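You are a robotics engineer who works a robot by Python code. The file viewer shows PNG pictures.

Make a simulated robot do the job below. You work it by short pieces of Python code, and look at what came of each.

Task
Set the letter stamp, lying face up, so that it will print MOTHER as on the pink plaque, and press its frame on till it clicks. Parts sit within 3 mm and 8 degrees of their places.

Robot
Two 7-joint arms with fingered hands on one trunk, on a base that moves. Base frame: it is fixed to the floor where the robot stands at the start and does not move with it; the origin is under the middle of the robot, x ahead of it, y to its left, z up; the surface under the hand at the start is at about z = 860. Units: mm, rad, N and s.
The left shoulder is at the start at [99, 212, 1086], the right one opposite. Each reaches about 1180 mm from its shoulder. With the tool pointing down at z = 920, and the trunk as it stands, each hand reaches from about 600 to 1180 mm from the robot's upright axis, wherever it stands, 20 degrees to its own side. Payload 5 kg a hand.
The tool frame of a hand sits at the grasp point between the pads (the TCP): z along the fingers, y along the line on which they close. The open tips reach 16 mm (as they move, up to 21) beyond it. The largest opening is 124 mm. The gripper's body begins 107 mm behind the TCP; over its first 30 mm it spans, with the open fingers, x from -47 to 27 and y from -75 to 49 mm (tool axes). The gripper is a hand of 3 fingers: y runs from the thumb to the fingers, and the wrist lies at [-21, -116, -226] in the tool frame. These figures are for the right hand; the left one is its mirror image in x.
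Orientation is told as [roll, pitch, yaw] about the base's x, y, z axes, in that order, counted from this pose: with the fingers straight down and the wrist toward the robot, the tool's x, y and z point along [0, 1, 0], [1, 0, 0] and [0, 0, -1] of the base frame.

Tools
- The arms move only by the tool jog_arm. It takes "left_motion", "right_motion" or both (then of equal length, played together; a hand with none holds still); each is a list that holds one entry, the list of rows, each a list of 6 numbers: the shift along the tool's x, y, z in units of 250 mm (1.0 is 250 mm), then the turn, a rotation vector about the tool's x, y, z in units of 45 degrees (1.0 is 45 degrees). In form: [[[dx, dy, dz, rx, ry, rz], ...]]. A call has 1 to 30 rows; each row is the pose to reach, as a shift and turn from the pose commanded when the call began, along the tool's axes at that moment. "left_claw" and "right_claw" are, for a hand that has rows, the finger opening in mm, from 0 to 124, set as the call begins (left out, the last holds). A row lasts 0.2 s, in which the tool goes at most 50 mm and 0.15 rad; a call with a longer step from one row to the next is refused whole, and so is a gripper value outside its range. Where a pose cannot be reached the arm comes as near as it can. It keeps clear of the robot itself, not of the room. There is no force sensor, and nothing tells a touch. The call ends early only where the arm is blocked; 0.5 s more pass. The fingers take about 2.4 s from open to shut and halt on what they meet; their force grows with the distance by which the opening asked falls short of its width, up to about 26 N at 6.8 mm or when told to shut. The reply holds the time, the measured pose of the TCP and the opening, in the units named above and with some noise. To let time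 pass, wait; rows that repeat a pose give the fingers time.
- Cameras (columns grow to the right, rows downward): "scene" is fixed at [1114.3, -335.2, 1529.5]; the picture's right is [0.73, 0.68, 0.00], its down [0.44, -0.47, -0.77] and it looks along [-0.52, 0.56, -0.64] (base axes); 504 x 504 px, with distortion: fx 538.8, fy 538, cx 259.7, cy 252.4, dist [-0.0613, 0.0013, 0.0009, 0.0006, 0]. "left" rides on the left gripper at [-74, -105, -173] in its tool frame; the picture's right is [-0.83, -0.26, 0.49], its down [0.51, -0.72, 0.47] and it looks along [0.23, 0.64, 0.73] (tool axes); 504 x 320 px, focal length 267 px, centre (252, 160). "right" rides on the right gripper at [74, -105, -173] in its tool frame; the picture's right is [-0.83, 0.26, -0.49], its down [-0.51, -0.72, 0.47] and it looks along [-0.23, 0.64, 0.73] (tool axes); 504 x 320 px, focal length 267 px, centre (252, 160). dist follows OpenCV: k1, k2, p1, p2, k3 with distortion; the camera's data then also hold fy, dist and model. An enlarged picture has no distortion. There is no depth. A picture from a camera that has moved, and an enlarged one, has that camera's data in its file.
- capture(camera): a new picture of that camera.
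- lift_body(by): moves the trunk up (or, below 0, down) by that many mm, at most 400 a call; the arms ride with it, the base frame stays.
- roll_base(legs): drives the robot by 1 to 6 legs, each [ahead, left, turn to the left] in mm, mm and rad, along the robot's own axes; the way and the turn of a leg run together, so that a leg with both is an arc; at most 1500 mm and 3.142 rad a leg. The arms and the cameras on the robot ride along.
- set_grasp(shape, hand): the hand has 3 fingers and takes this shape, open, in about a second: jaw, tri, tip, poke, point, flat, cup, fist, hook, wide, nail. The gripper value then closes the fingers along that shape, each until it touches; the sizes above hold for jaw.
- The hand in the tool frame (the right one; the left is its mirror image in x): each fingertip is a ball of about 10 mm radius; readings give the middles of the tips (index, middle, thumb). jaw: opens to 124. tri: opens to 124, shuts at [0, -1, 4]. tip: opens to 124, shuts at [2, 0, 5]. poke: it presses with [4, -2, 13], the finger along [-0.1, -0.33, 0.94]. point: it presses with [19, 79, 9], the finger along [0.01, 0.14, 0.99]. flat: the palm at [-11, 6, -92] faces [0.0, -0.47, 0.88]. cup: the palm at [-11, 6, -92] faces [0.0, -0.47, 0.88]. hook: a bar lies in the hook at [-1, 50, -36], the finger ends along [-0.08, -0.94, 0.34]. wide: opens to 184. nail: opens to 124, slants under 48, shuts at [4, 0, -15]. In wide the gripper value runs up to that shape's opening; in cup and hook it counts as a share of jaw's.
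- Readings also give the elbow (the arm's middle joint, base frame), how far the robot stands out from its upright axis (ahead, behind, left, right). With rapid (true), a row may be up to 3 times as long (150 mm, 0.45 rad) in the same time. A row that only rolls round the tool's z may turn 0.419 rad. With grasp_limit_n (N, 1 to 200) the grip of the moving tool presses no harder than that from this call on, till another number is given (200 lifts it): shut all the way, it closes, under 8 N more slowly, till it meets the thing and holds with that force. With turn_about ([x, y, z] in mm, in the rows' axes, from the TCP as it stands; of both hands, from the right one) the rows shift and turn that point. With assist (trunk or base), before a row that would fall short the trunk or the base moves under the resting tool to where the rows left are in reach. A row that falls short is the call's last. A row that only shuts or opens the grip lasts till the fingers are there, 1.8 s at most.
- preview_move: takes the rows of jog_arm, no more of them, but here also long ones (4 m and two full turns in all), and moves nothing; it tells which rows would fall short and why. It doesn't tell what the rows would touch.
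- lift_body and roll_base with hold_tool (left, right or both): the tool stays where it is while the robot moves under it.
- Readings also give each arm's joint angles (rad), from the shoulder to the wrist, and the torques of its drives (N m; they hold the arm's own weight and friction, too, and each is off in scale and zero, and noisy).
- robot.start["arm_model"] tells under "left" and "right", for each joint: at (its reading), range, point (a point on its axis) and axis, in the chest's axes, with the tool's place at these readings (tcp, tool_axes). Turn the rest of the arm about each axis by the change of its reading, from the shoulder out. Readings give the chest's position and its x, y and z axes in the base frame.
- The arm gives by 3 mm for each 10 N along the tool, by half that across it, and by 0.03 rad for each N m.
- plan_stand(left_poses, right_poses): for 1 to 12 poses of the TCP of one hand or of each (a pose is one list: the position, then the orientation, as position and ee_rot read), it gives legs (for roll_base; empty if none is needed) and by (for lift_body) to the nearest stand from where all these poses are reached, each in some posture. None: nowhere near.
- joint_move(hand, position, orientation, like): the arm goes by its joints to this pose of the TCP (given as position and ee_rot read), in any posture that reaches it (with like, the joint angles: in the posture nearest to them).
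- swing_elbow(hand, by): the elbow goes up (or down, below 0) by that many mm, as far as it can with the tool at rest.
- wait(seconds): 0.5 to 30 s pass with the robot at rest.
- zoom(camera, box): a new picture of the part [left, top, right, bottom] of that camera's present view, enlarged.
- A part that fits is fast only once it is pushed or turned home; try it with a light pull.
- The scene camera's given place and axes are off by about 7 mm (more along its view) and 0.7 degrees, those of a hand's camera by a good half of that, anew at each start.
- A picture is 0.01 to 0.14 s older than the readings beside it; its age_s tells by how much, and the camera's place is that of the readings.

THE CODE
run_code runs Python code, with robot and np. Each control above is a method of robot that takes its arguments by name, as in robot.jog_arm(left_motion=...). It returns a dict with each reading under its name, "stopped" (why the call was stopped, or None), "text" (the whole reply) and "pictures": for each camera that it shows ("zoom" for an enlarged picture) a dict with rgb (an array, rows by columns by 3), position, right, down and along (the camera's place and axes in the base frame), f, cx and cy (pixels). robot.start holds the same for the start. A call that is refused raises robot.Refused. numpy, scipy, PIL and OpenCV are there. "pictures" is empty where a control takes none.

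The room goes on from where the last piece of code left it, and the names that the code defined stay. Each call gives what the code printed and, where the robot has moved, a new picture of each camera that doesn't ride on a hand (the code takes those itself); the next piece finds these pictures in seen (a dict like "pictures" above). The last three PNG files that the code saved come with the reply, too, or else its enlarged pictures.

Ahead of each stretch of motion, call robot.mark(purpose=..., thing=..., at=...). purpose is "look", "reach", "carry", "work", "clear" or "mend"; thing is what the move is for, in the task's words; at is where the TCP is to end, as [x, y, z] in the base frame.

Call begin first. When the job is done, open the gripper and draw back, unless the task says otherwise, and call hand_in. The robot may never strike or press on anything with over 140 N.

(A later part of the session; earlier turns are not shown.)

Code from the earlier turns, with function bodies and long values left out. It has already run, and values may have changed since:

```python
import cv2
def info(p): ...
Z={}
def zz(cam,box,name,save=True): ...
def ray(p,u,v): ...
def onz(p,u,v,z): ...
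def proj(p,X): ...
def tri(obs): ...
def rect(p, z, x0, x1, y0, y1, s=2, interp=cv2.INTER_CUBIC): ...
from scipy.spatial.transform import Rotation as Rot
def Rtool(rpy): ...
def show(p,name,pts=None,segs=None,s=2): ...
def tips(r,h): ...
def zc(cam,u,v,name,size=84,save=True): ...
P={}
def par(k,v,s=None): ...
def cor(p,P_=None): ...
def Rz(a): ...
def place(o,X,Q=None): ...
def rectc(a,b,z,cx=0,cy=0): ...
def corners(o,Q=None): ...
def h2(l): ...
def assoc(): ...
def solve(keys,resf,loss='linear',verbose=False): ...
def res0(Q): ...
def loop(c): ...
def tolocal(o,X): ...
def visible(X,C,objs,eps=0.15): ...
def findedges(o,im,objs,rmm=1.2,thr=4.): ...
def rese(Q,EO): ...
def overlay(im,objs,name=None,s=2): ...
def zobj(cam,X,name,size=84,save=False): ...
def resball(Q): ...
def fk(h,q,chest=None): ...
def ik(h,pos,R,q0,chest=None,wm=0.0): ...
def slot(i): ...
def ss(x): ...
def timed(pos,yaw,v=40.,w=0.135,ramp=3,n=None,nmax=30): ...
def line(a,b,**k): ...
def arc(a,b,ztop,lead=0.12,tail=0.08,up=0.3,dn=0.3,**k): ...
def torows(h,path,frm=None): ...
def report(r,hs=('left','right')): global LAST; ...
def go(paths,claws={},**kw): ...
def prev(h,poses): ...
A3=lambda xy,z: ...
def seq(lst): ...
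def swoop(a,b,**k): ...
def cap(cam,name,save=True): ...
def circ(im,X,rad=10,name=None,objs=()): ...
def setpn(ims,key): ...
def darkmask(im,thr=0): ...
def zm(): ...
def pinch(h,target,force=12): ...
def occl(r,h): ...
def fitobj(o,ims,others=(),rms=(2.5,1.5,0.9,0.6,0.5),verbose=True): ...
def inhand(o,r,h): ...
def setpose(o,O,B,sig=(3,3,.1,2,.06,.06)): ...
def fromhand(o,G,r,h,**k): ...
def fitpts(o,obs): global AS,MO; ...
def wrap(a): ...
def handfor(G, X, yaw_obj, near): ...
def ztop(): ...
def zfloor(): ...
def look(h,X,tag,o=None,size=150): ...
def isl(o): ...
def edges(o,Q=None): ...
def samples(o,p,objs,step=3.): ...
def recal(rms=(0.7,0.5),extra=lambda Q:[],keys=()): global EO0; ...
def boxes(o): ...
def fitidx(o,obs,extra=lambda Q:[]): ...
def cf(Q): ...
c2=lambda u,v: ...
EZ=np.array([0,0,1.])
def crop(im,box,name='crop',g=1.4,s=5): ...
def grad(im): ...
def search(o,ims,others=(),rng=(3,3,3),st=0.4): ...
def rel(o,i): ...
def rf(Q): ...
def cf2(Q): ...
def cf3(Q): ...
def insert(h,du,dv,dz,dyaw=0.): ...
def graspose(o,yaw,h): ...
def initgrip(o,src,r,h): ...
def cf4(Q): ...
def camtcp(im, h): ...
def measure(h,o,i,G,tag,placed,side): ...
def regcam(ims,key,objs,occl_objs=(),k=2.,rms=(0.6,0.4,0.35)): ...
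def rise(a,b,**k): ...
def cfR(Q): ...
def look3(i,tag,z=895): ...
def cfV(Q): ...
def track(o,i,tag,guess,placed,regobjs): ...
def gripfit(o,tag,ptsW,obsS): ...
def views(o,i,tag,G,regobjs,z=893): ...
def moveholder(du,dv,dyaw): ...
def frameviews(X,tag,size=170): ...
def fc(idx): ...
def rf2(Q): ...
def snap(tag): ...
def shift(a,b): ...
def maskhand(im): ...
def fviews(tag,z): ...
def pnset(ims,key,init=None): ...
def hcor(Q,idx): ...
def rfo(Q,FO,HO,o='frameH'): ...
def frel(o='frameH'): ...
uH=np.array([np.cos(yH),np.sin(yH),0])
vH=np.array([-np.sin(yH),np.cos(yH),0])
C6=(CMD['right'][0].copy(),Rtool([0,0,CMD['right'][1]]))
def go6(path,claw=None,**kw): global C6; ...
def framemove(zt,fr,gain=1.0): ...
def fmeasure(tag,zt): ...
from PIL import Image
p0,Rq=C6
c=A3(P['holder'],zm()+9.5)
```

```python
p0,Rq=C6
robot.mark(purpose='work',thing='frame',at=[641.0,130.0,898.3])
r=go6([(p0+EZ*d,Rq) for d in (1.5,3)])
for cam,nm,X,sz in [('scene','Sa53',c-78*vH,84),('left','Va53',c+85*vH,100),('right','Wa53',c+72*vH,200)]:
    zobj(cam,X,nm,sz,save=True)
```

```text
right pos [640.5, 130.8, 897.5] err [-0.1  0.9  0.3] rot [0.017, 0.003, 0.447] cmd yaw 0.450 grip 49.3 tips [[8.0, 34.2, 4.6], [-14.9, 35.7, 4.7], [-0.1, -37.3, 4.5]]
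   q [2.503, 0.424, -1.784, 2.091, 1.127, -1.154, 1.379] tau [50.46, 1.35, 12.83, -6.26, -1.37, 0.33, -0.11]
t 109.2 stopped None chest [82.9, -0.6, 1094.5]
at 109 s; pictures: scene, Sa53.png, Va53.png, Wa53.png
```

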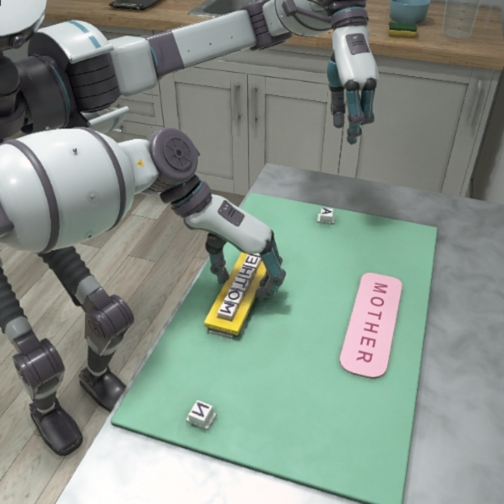

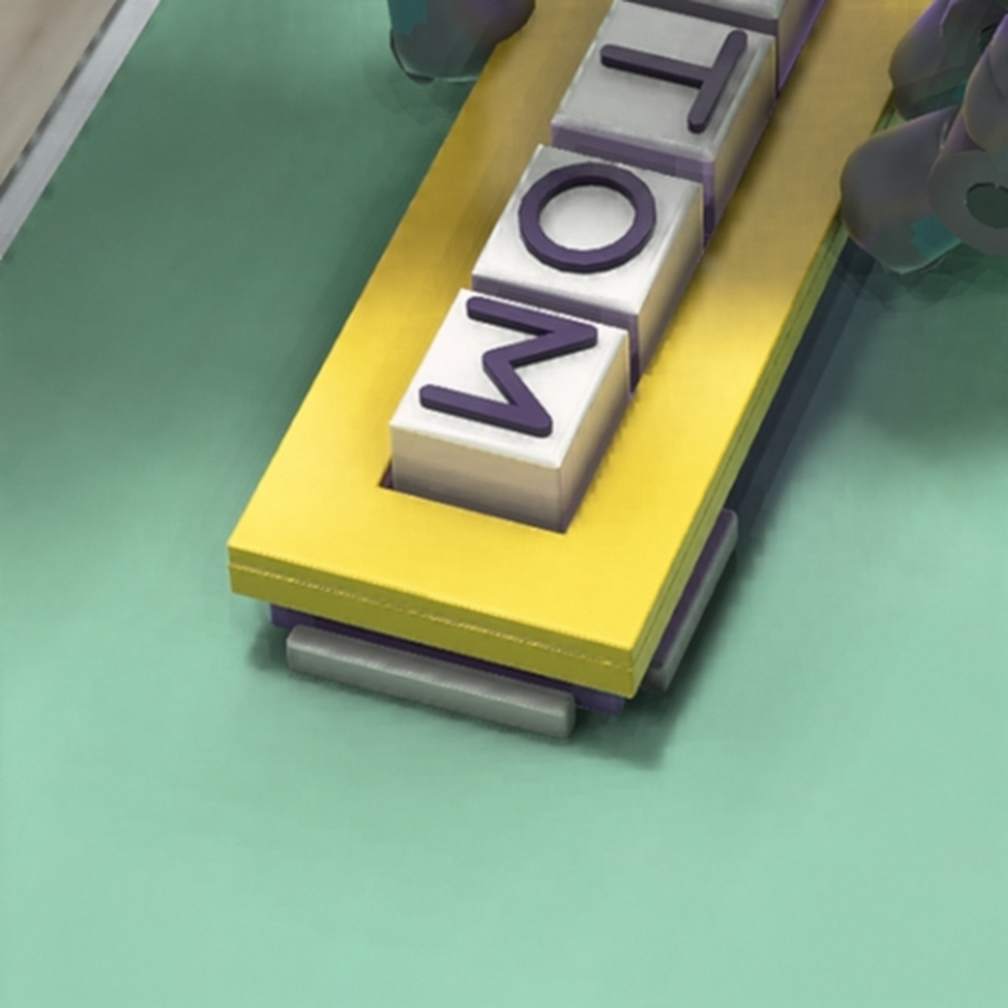

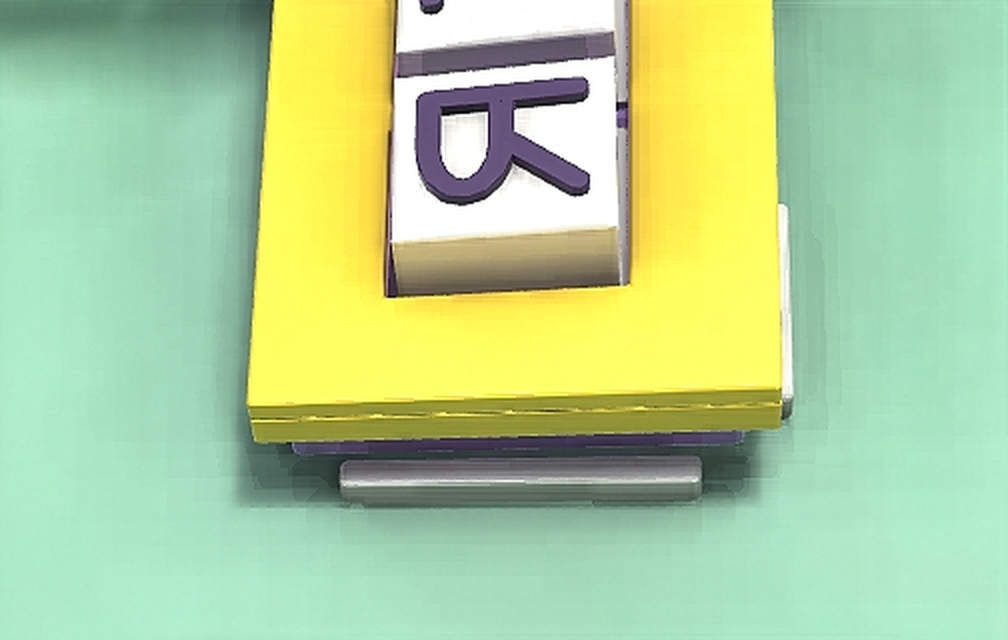

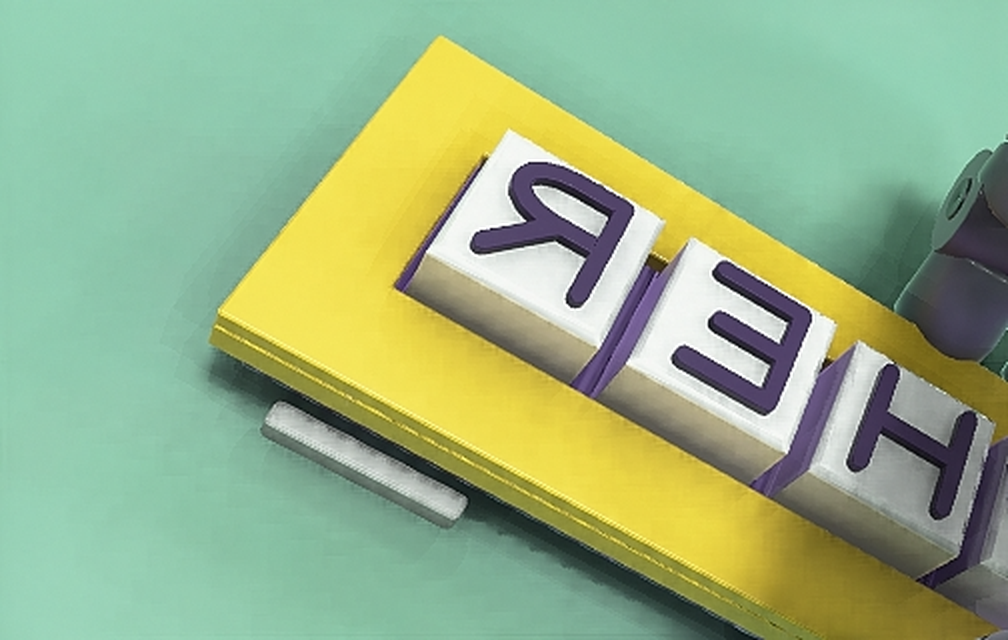

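```python
p0,Rq=C6
robot.mark(purpose='carry',thing='letter stamp',at=[641.0,130.0,893.5])
r=go6([(p0-EZ*d,Rq) for d in (2,4,5.5)])
for cam,nm,X,sz in [('scene','Sa54',c-78*vH,84),('left','Va54',c+85*vH,100),('right','Wa54',c+72*vH,200)]:
    zobj(cam,X,nm,sz,save=True)
```

```text
right pos [639.1, 129.1, 892.8] err [-1.5 -0.8  1.1] rot [0.017, 0.003, 0.447] cmd yaw 0.450 grip 49.3 tips [[8.0, 34.2, 4.6], [-14.9, 35.7, 4.7], [-0.1, -37.3, 4.5]]
   q [2.498, 0.424, -1.787, 2.091, 1.119, -1.152, 1.382] tau [48.5, 0.43, 12.86, -6.14, -1.26, 0.33, -0.2]
t 110.0 stopped None chest [82.8, -0.6, 1094.6]
at 110 s; pictures: scene, Sa54.png, Va54.png, Wa54.png
```

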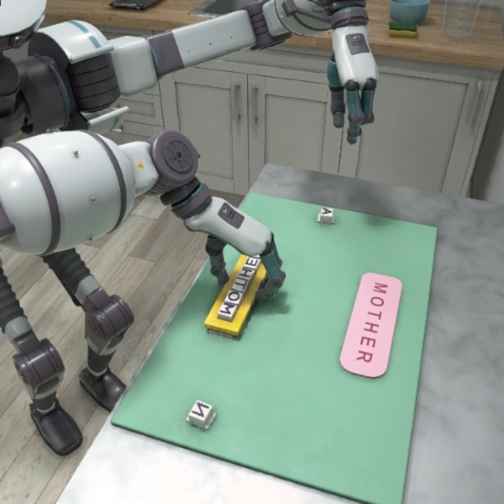

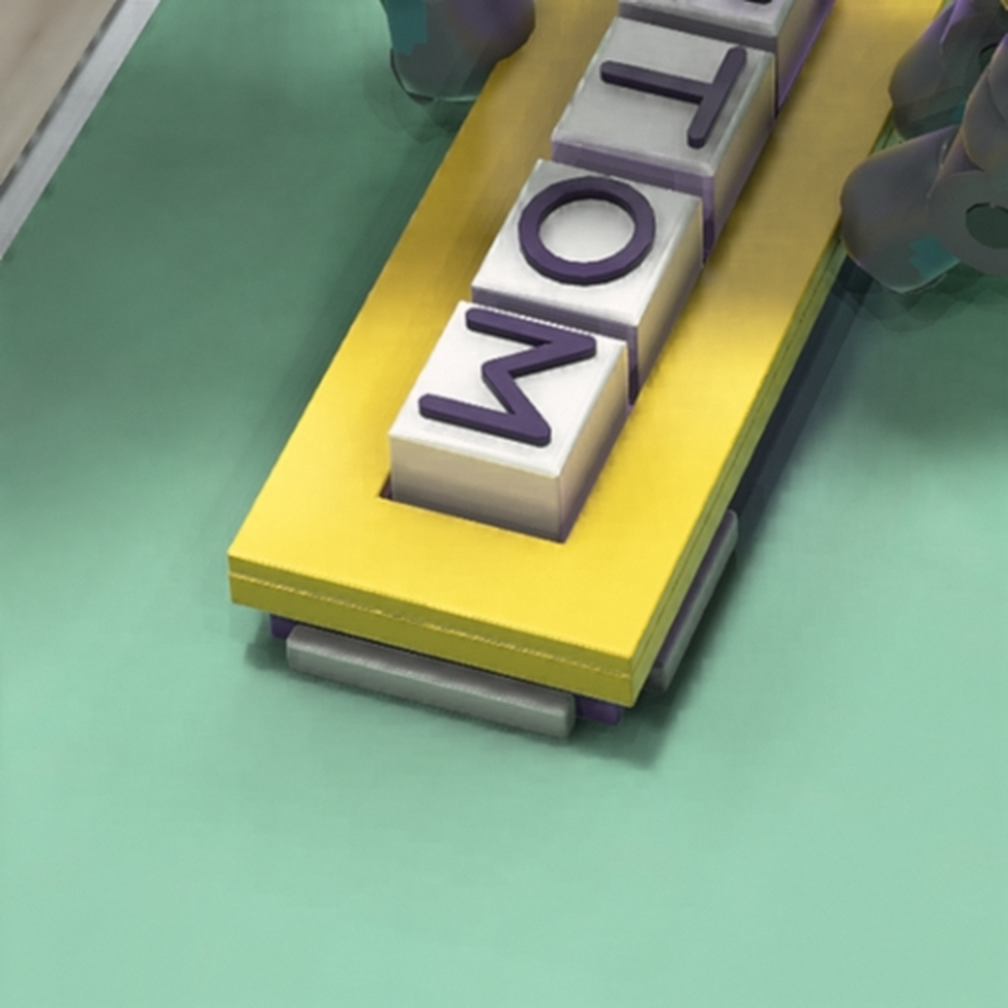

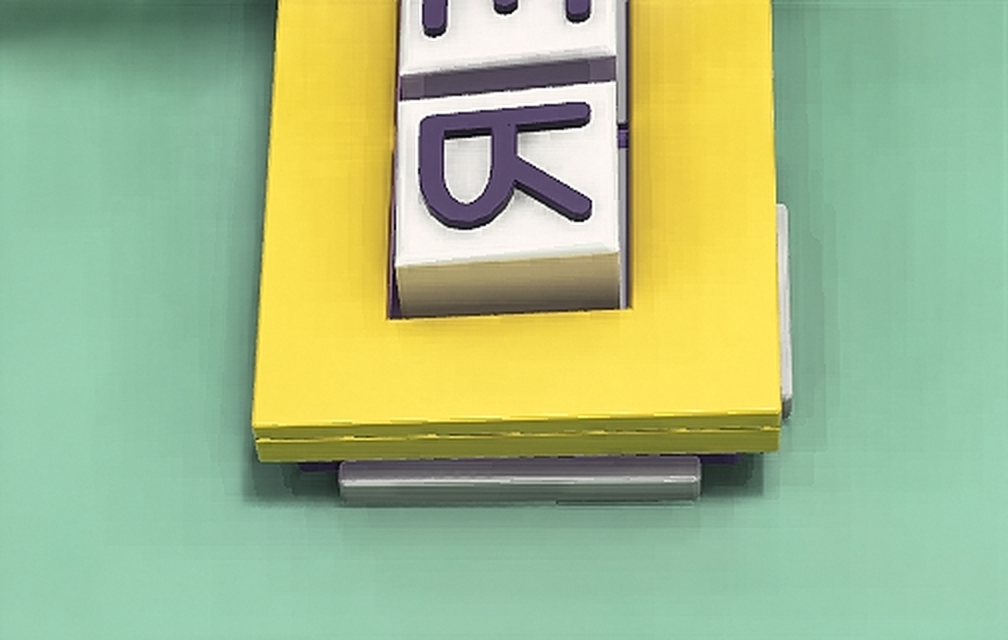

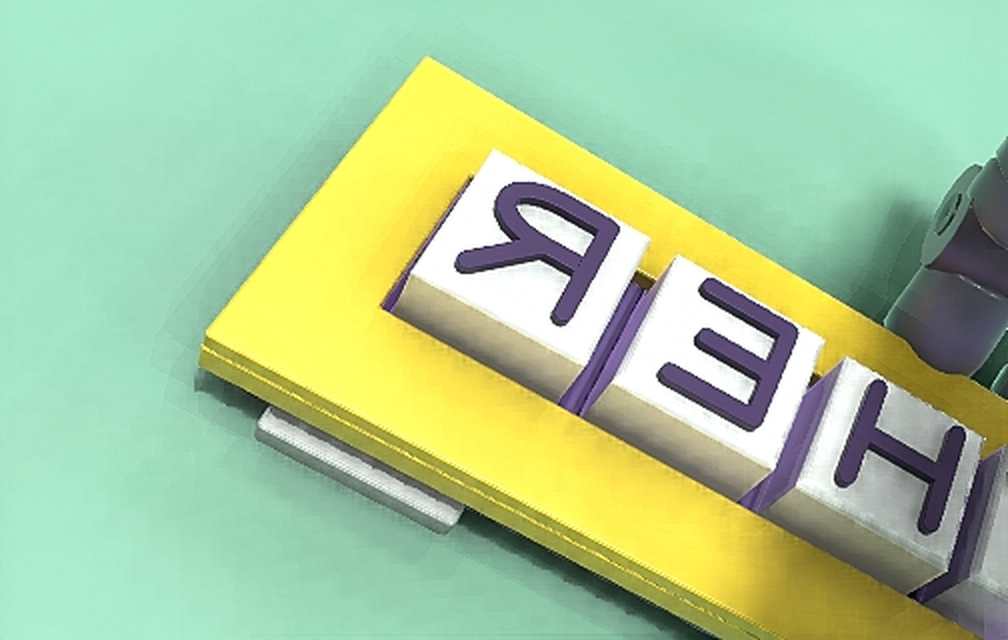

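```python
p0,Rq=C6
end=np.array([720.,-170.,1090.])
robot.mark(purpose='clear',thing='letter stamp',at=[float(x) for x in end])
r=go6([(p0,Rq)],claw=76)
if r['right_grip_width']>68:
    s=np.linspace(0,1,400); m=ss(np.clip((s-0.12)/0.88,0,1))
    pos=p0+(end-p0)*m[:,None]; pos[:,2]=p0[2]+(end[2]-p0[2])*(1-(1-s)**2)
    path=timed(pos,m*0.2,v=38.)
    Rend=Rtool([0,0,0.25]); rv=Rot.from_matrix(Rq.T@Rend).as_rotvec()
    rows=[(p,Rq@Rot.from_rotvec(rv*(k/0.2)).as_matrix()) for p,k in path]
    print([p.round(0).tolist() for p,_ in rows])
    r=go6(rows)
a=robot.capture(camera='scene')['pictures']['scene']; Image.fromarray(a['rgb']).resize((1008,1008),Image.LANCZOS).save('f_scene.png')
zobj('scene',[639.2,129.8,890],'f1',size=130,save=True)
zobj('left',[639.2,129.8,890],'f2',size=260,save=True)
```

```text
right pos [639.4, 128.9, 892.6] err [-1.2 -1.   0.9] rot [0.017, 0.003, 0.447] cmd yaw 0.450 grip 75.3 tips [[8.9, 47.4, 5.0], [-15.4, 47.1, 4.8], [0.2, -49.6, 3.8]]
   q [2.496, 0.424, -1.787, 2.091, 1.119, -1.152, 1.381] tau [47.0, 0.24, 13.38, -6.45, -0.99, 0.09, -0.04]
t 111.4 stopped None chest [82.8, -0.6, 1094.6]
[[641.0, 130.0, 904.0], [641.0, 130.0, 929.0], [643.0, 122.0, 964.0], [649.0, 98.0, 992.0], [657.0, 69.0, 1013.0], [665.0, 37.0, 1029.0], [674.0, 3.0, 1043.0], [683.0, -31.0, 1055.0], [692.0, -65.0, 1066.0], [701.0, -100.0, 1075.0], [711.0, -135.0, 1083.0], [717.0, -158.0, 1088.0], [720.0, -170.0, 1090.0]]
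right pos [718.4, -169.3, 1089.4] err [-1.6  0.7 -0.6] rot [-0.001, 0.001, 0.25] cmd yaw 0.250 grip 75.4 tips [[8.9, 47.4, 5.0], [-15.4, 47.1, 4.8], [0.2, -49.6, 3.8]]
   q [2.646, 0.953, -1.604, 1.993, 1.473, -1.321, 0.836] tau [41.93, -5.92, 13.37, -7.17, -0.82, 0.73, 0.05]
t 114.5 stopped None chest [82.6, -0.6, 1098.8]
at 114 s; pictures: scene, f_scene.png, f1.png, f2.png
```

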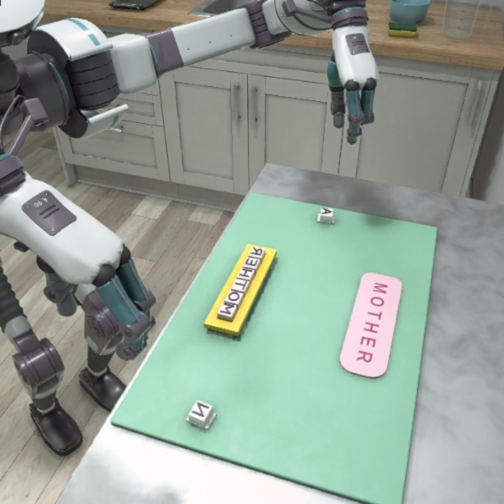

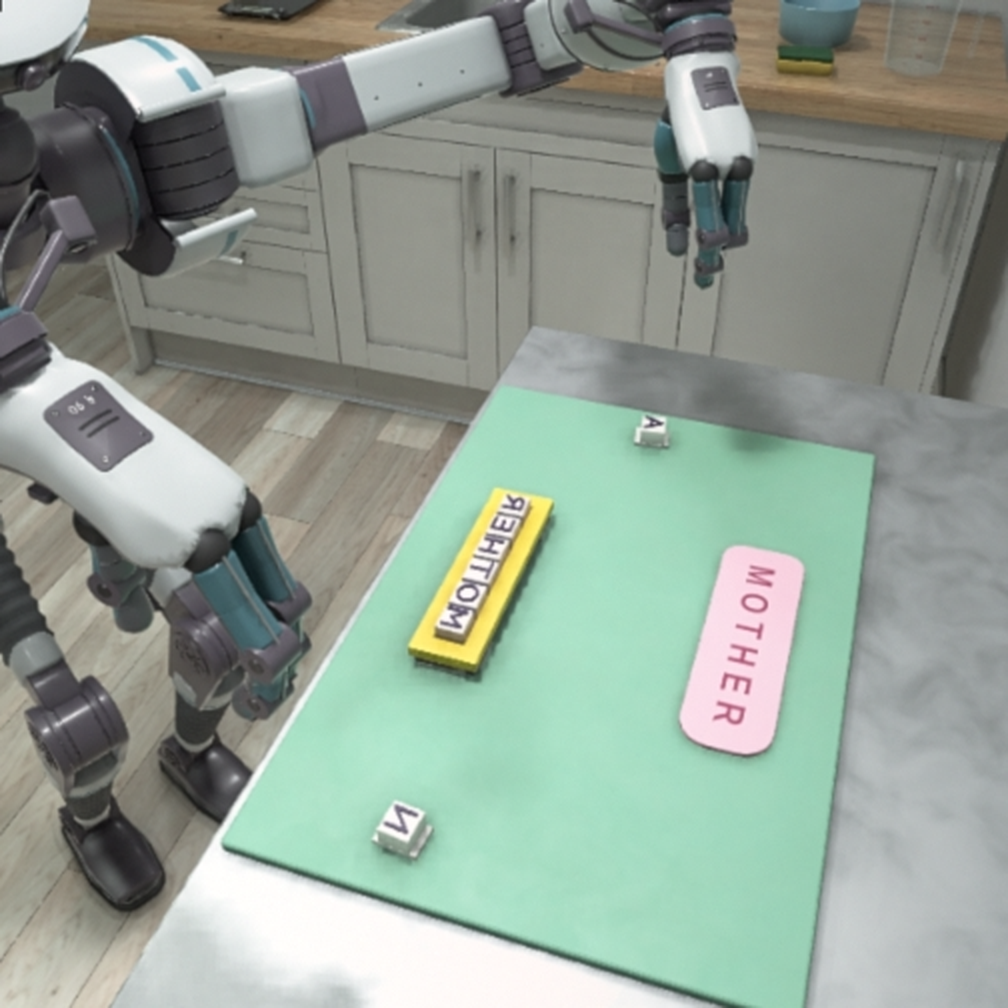

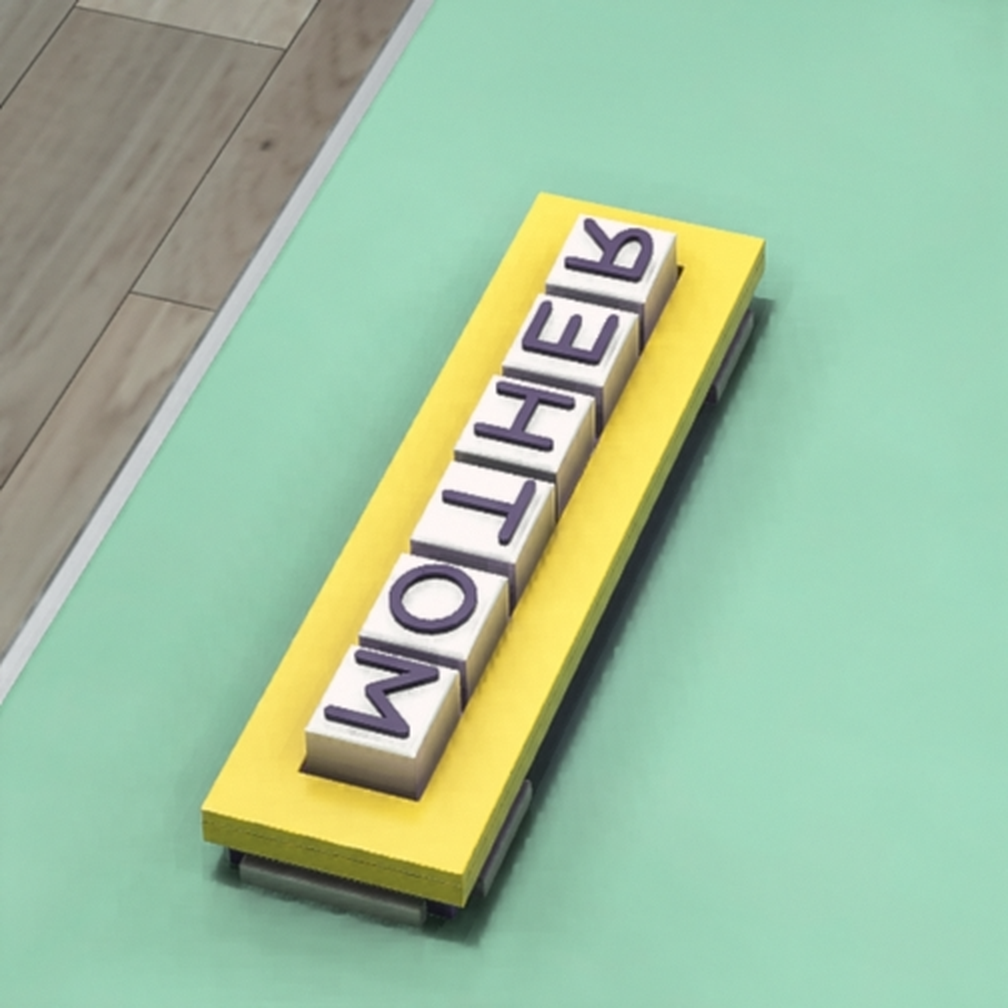

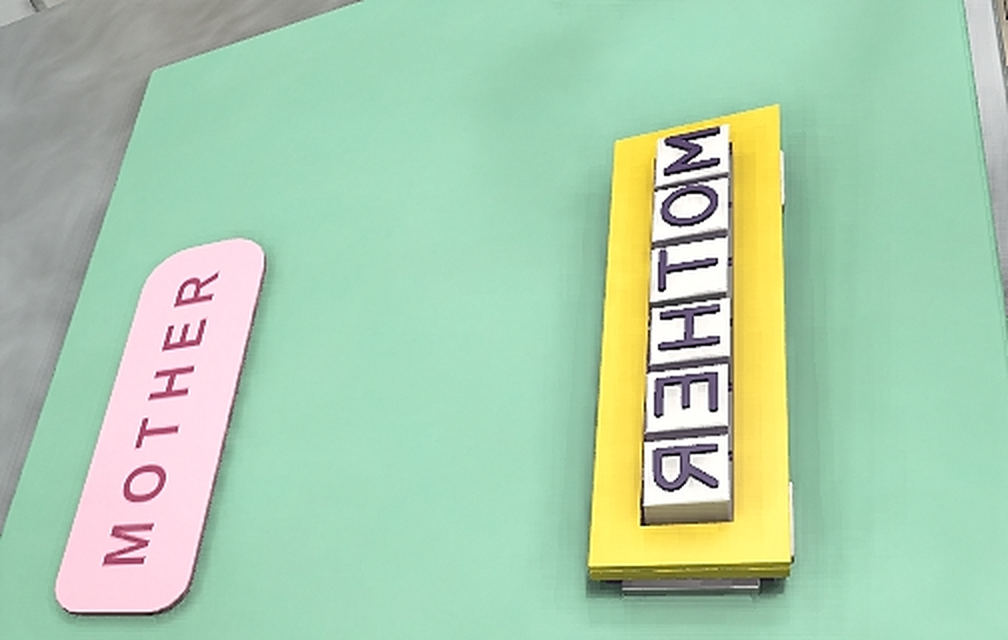

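```python
p=Z['f1']; c3=A3(P['holder'],zm()+31.5)
S=4.0; W,H=int(230*S),int(80*S)
xs,ys=np.meshgrid((np.arange(W)-W/2)/S,(np.arange(H)-H/2)/S)
X=c3+(-xs[...,None])*vH+(-ys[...,None])*uH
uv=proj(cor(p),X.reshape(-1,3)).reshape(H,W,2).astype(np.float32)
face=cv2.remap(p['rgb'],uv[...,0],uv[...,1],cv2.INTER_LINEAR)
Image.fromarray(np.vstack([face,face[:,::-1]])).save('print_check.png')
```

```text
at 114 s; pictures: print_check.png
```

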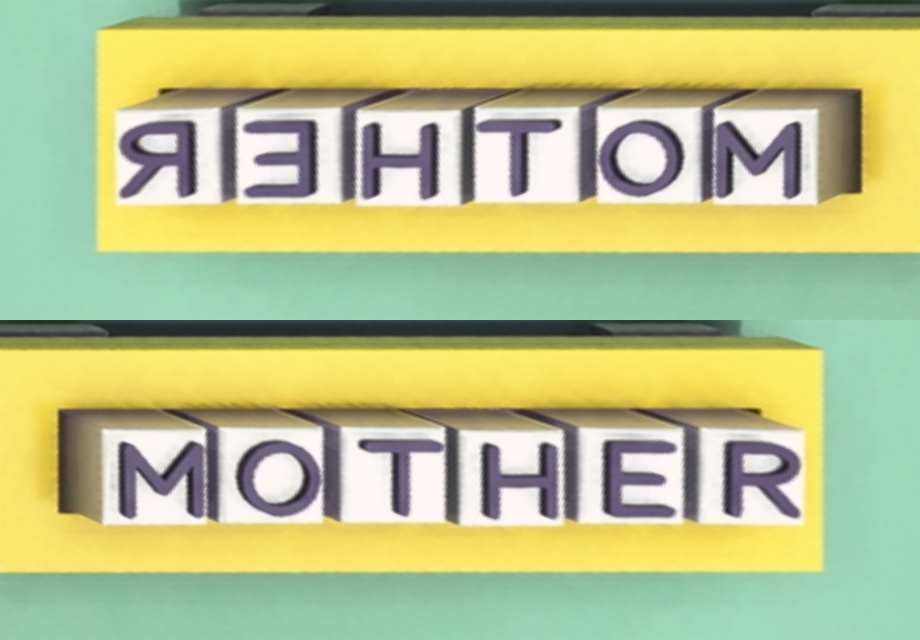

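Request:
hand_in()

```text
Handed in.
```

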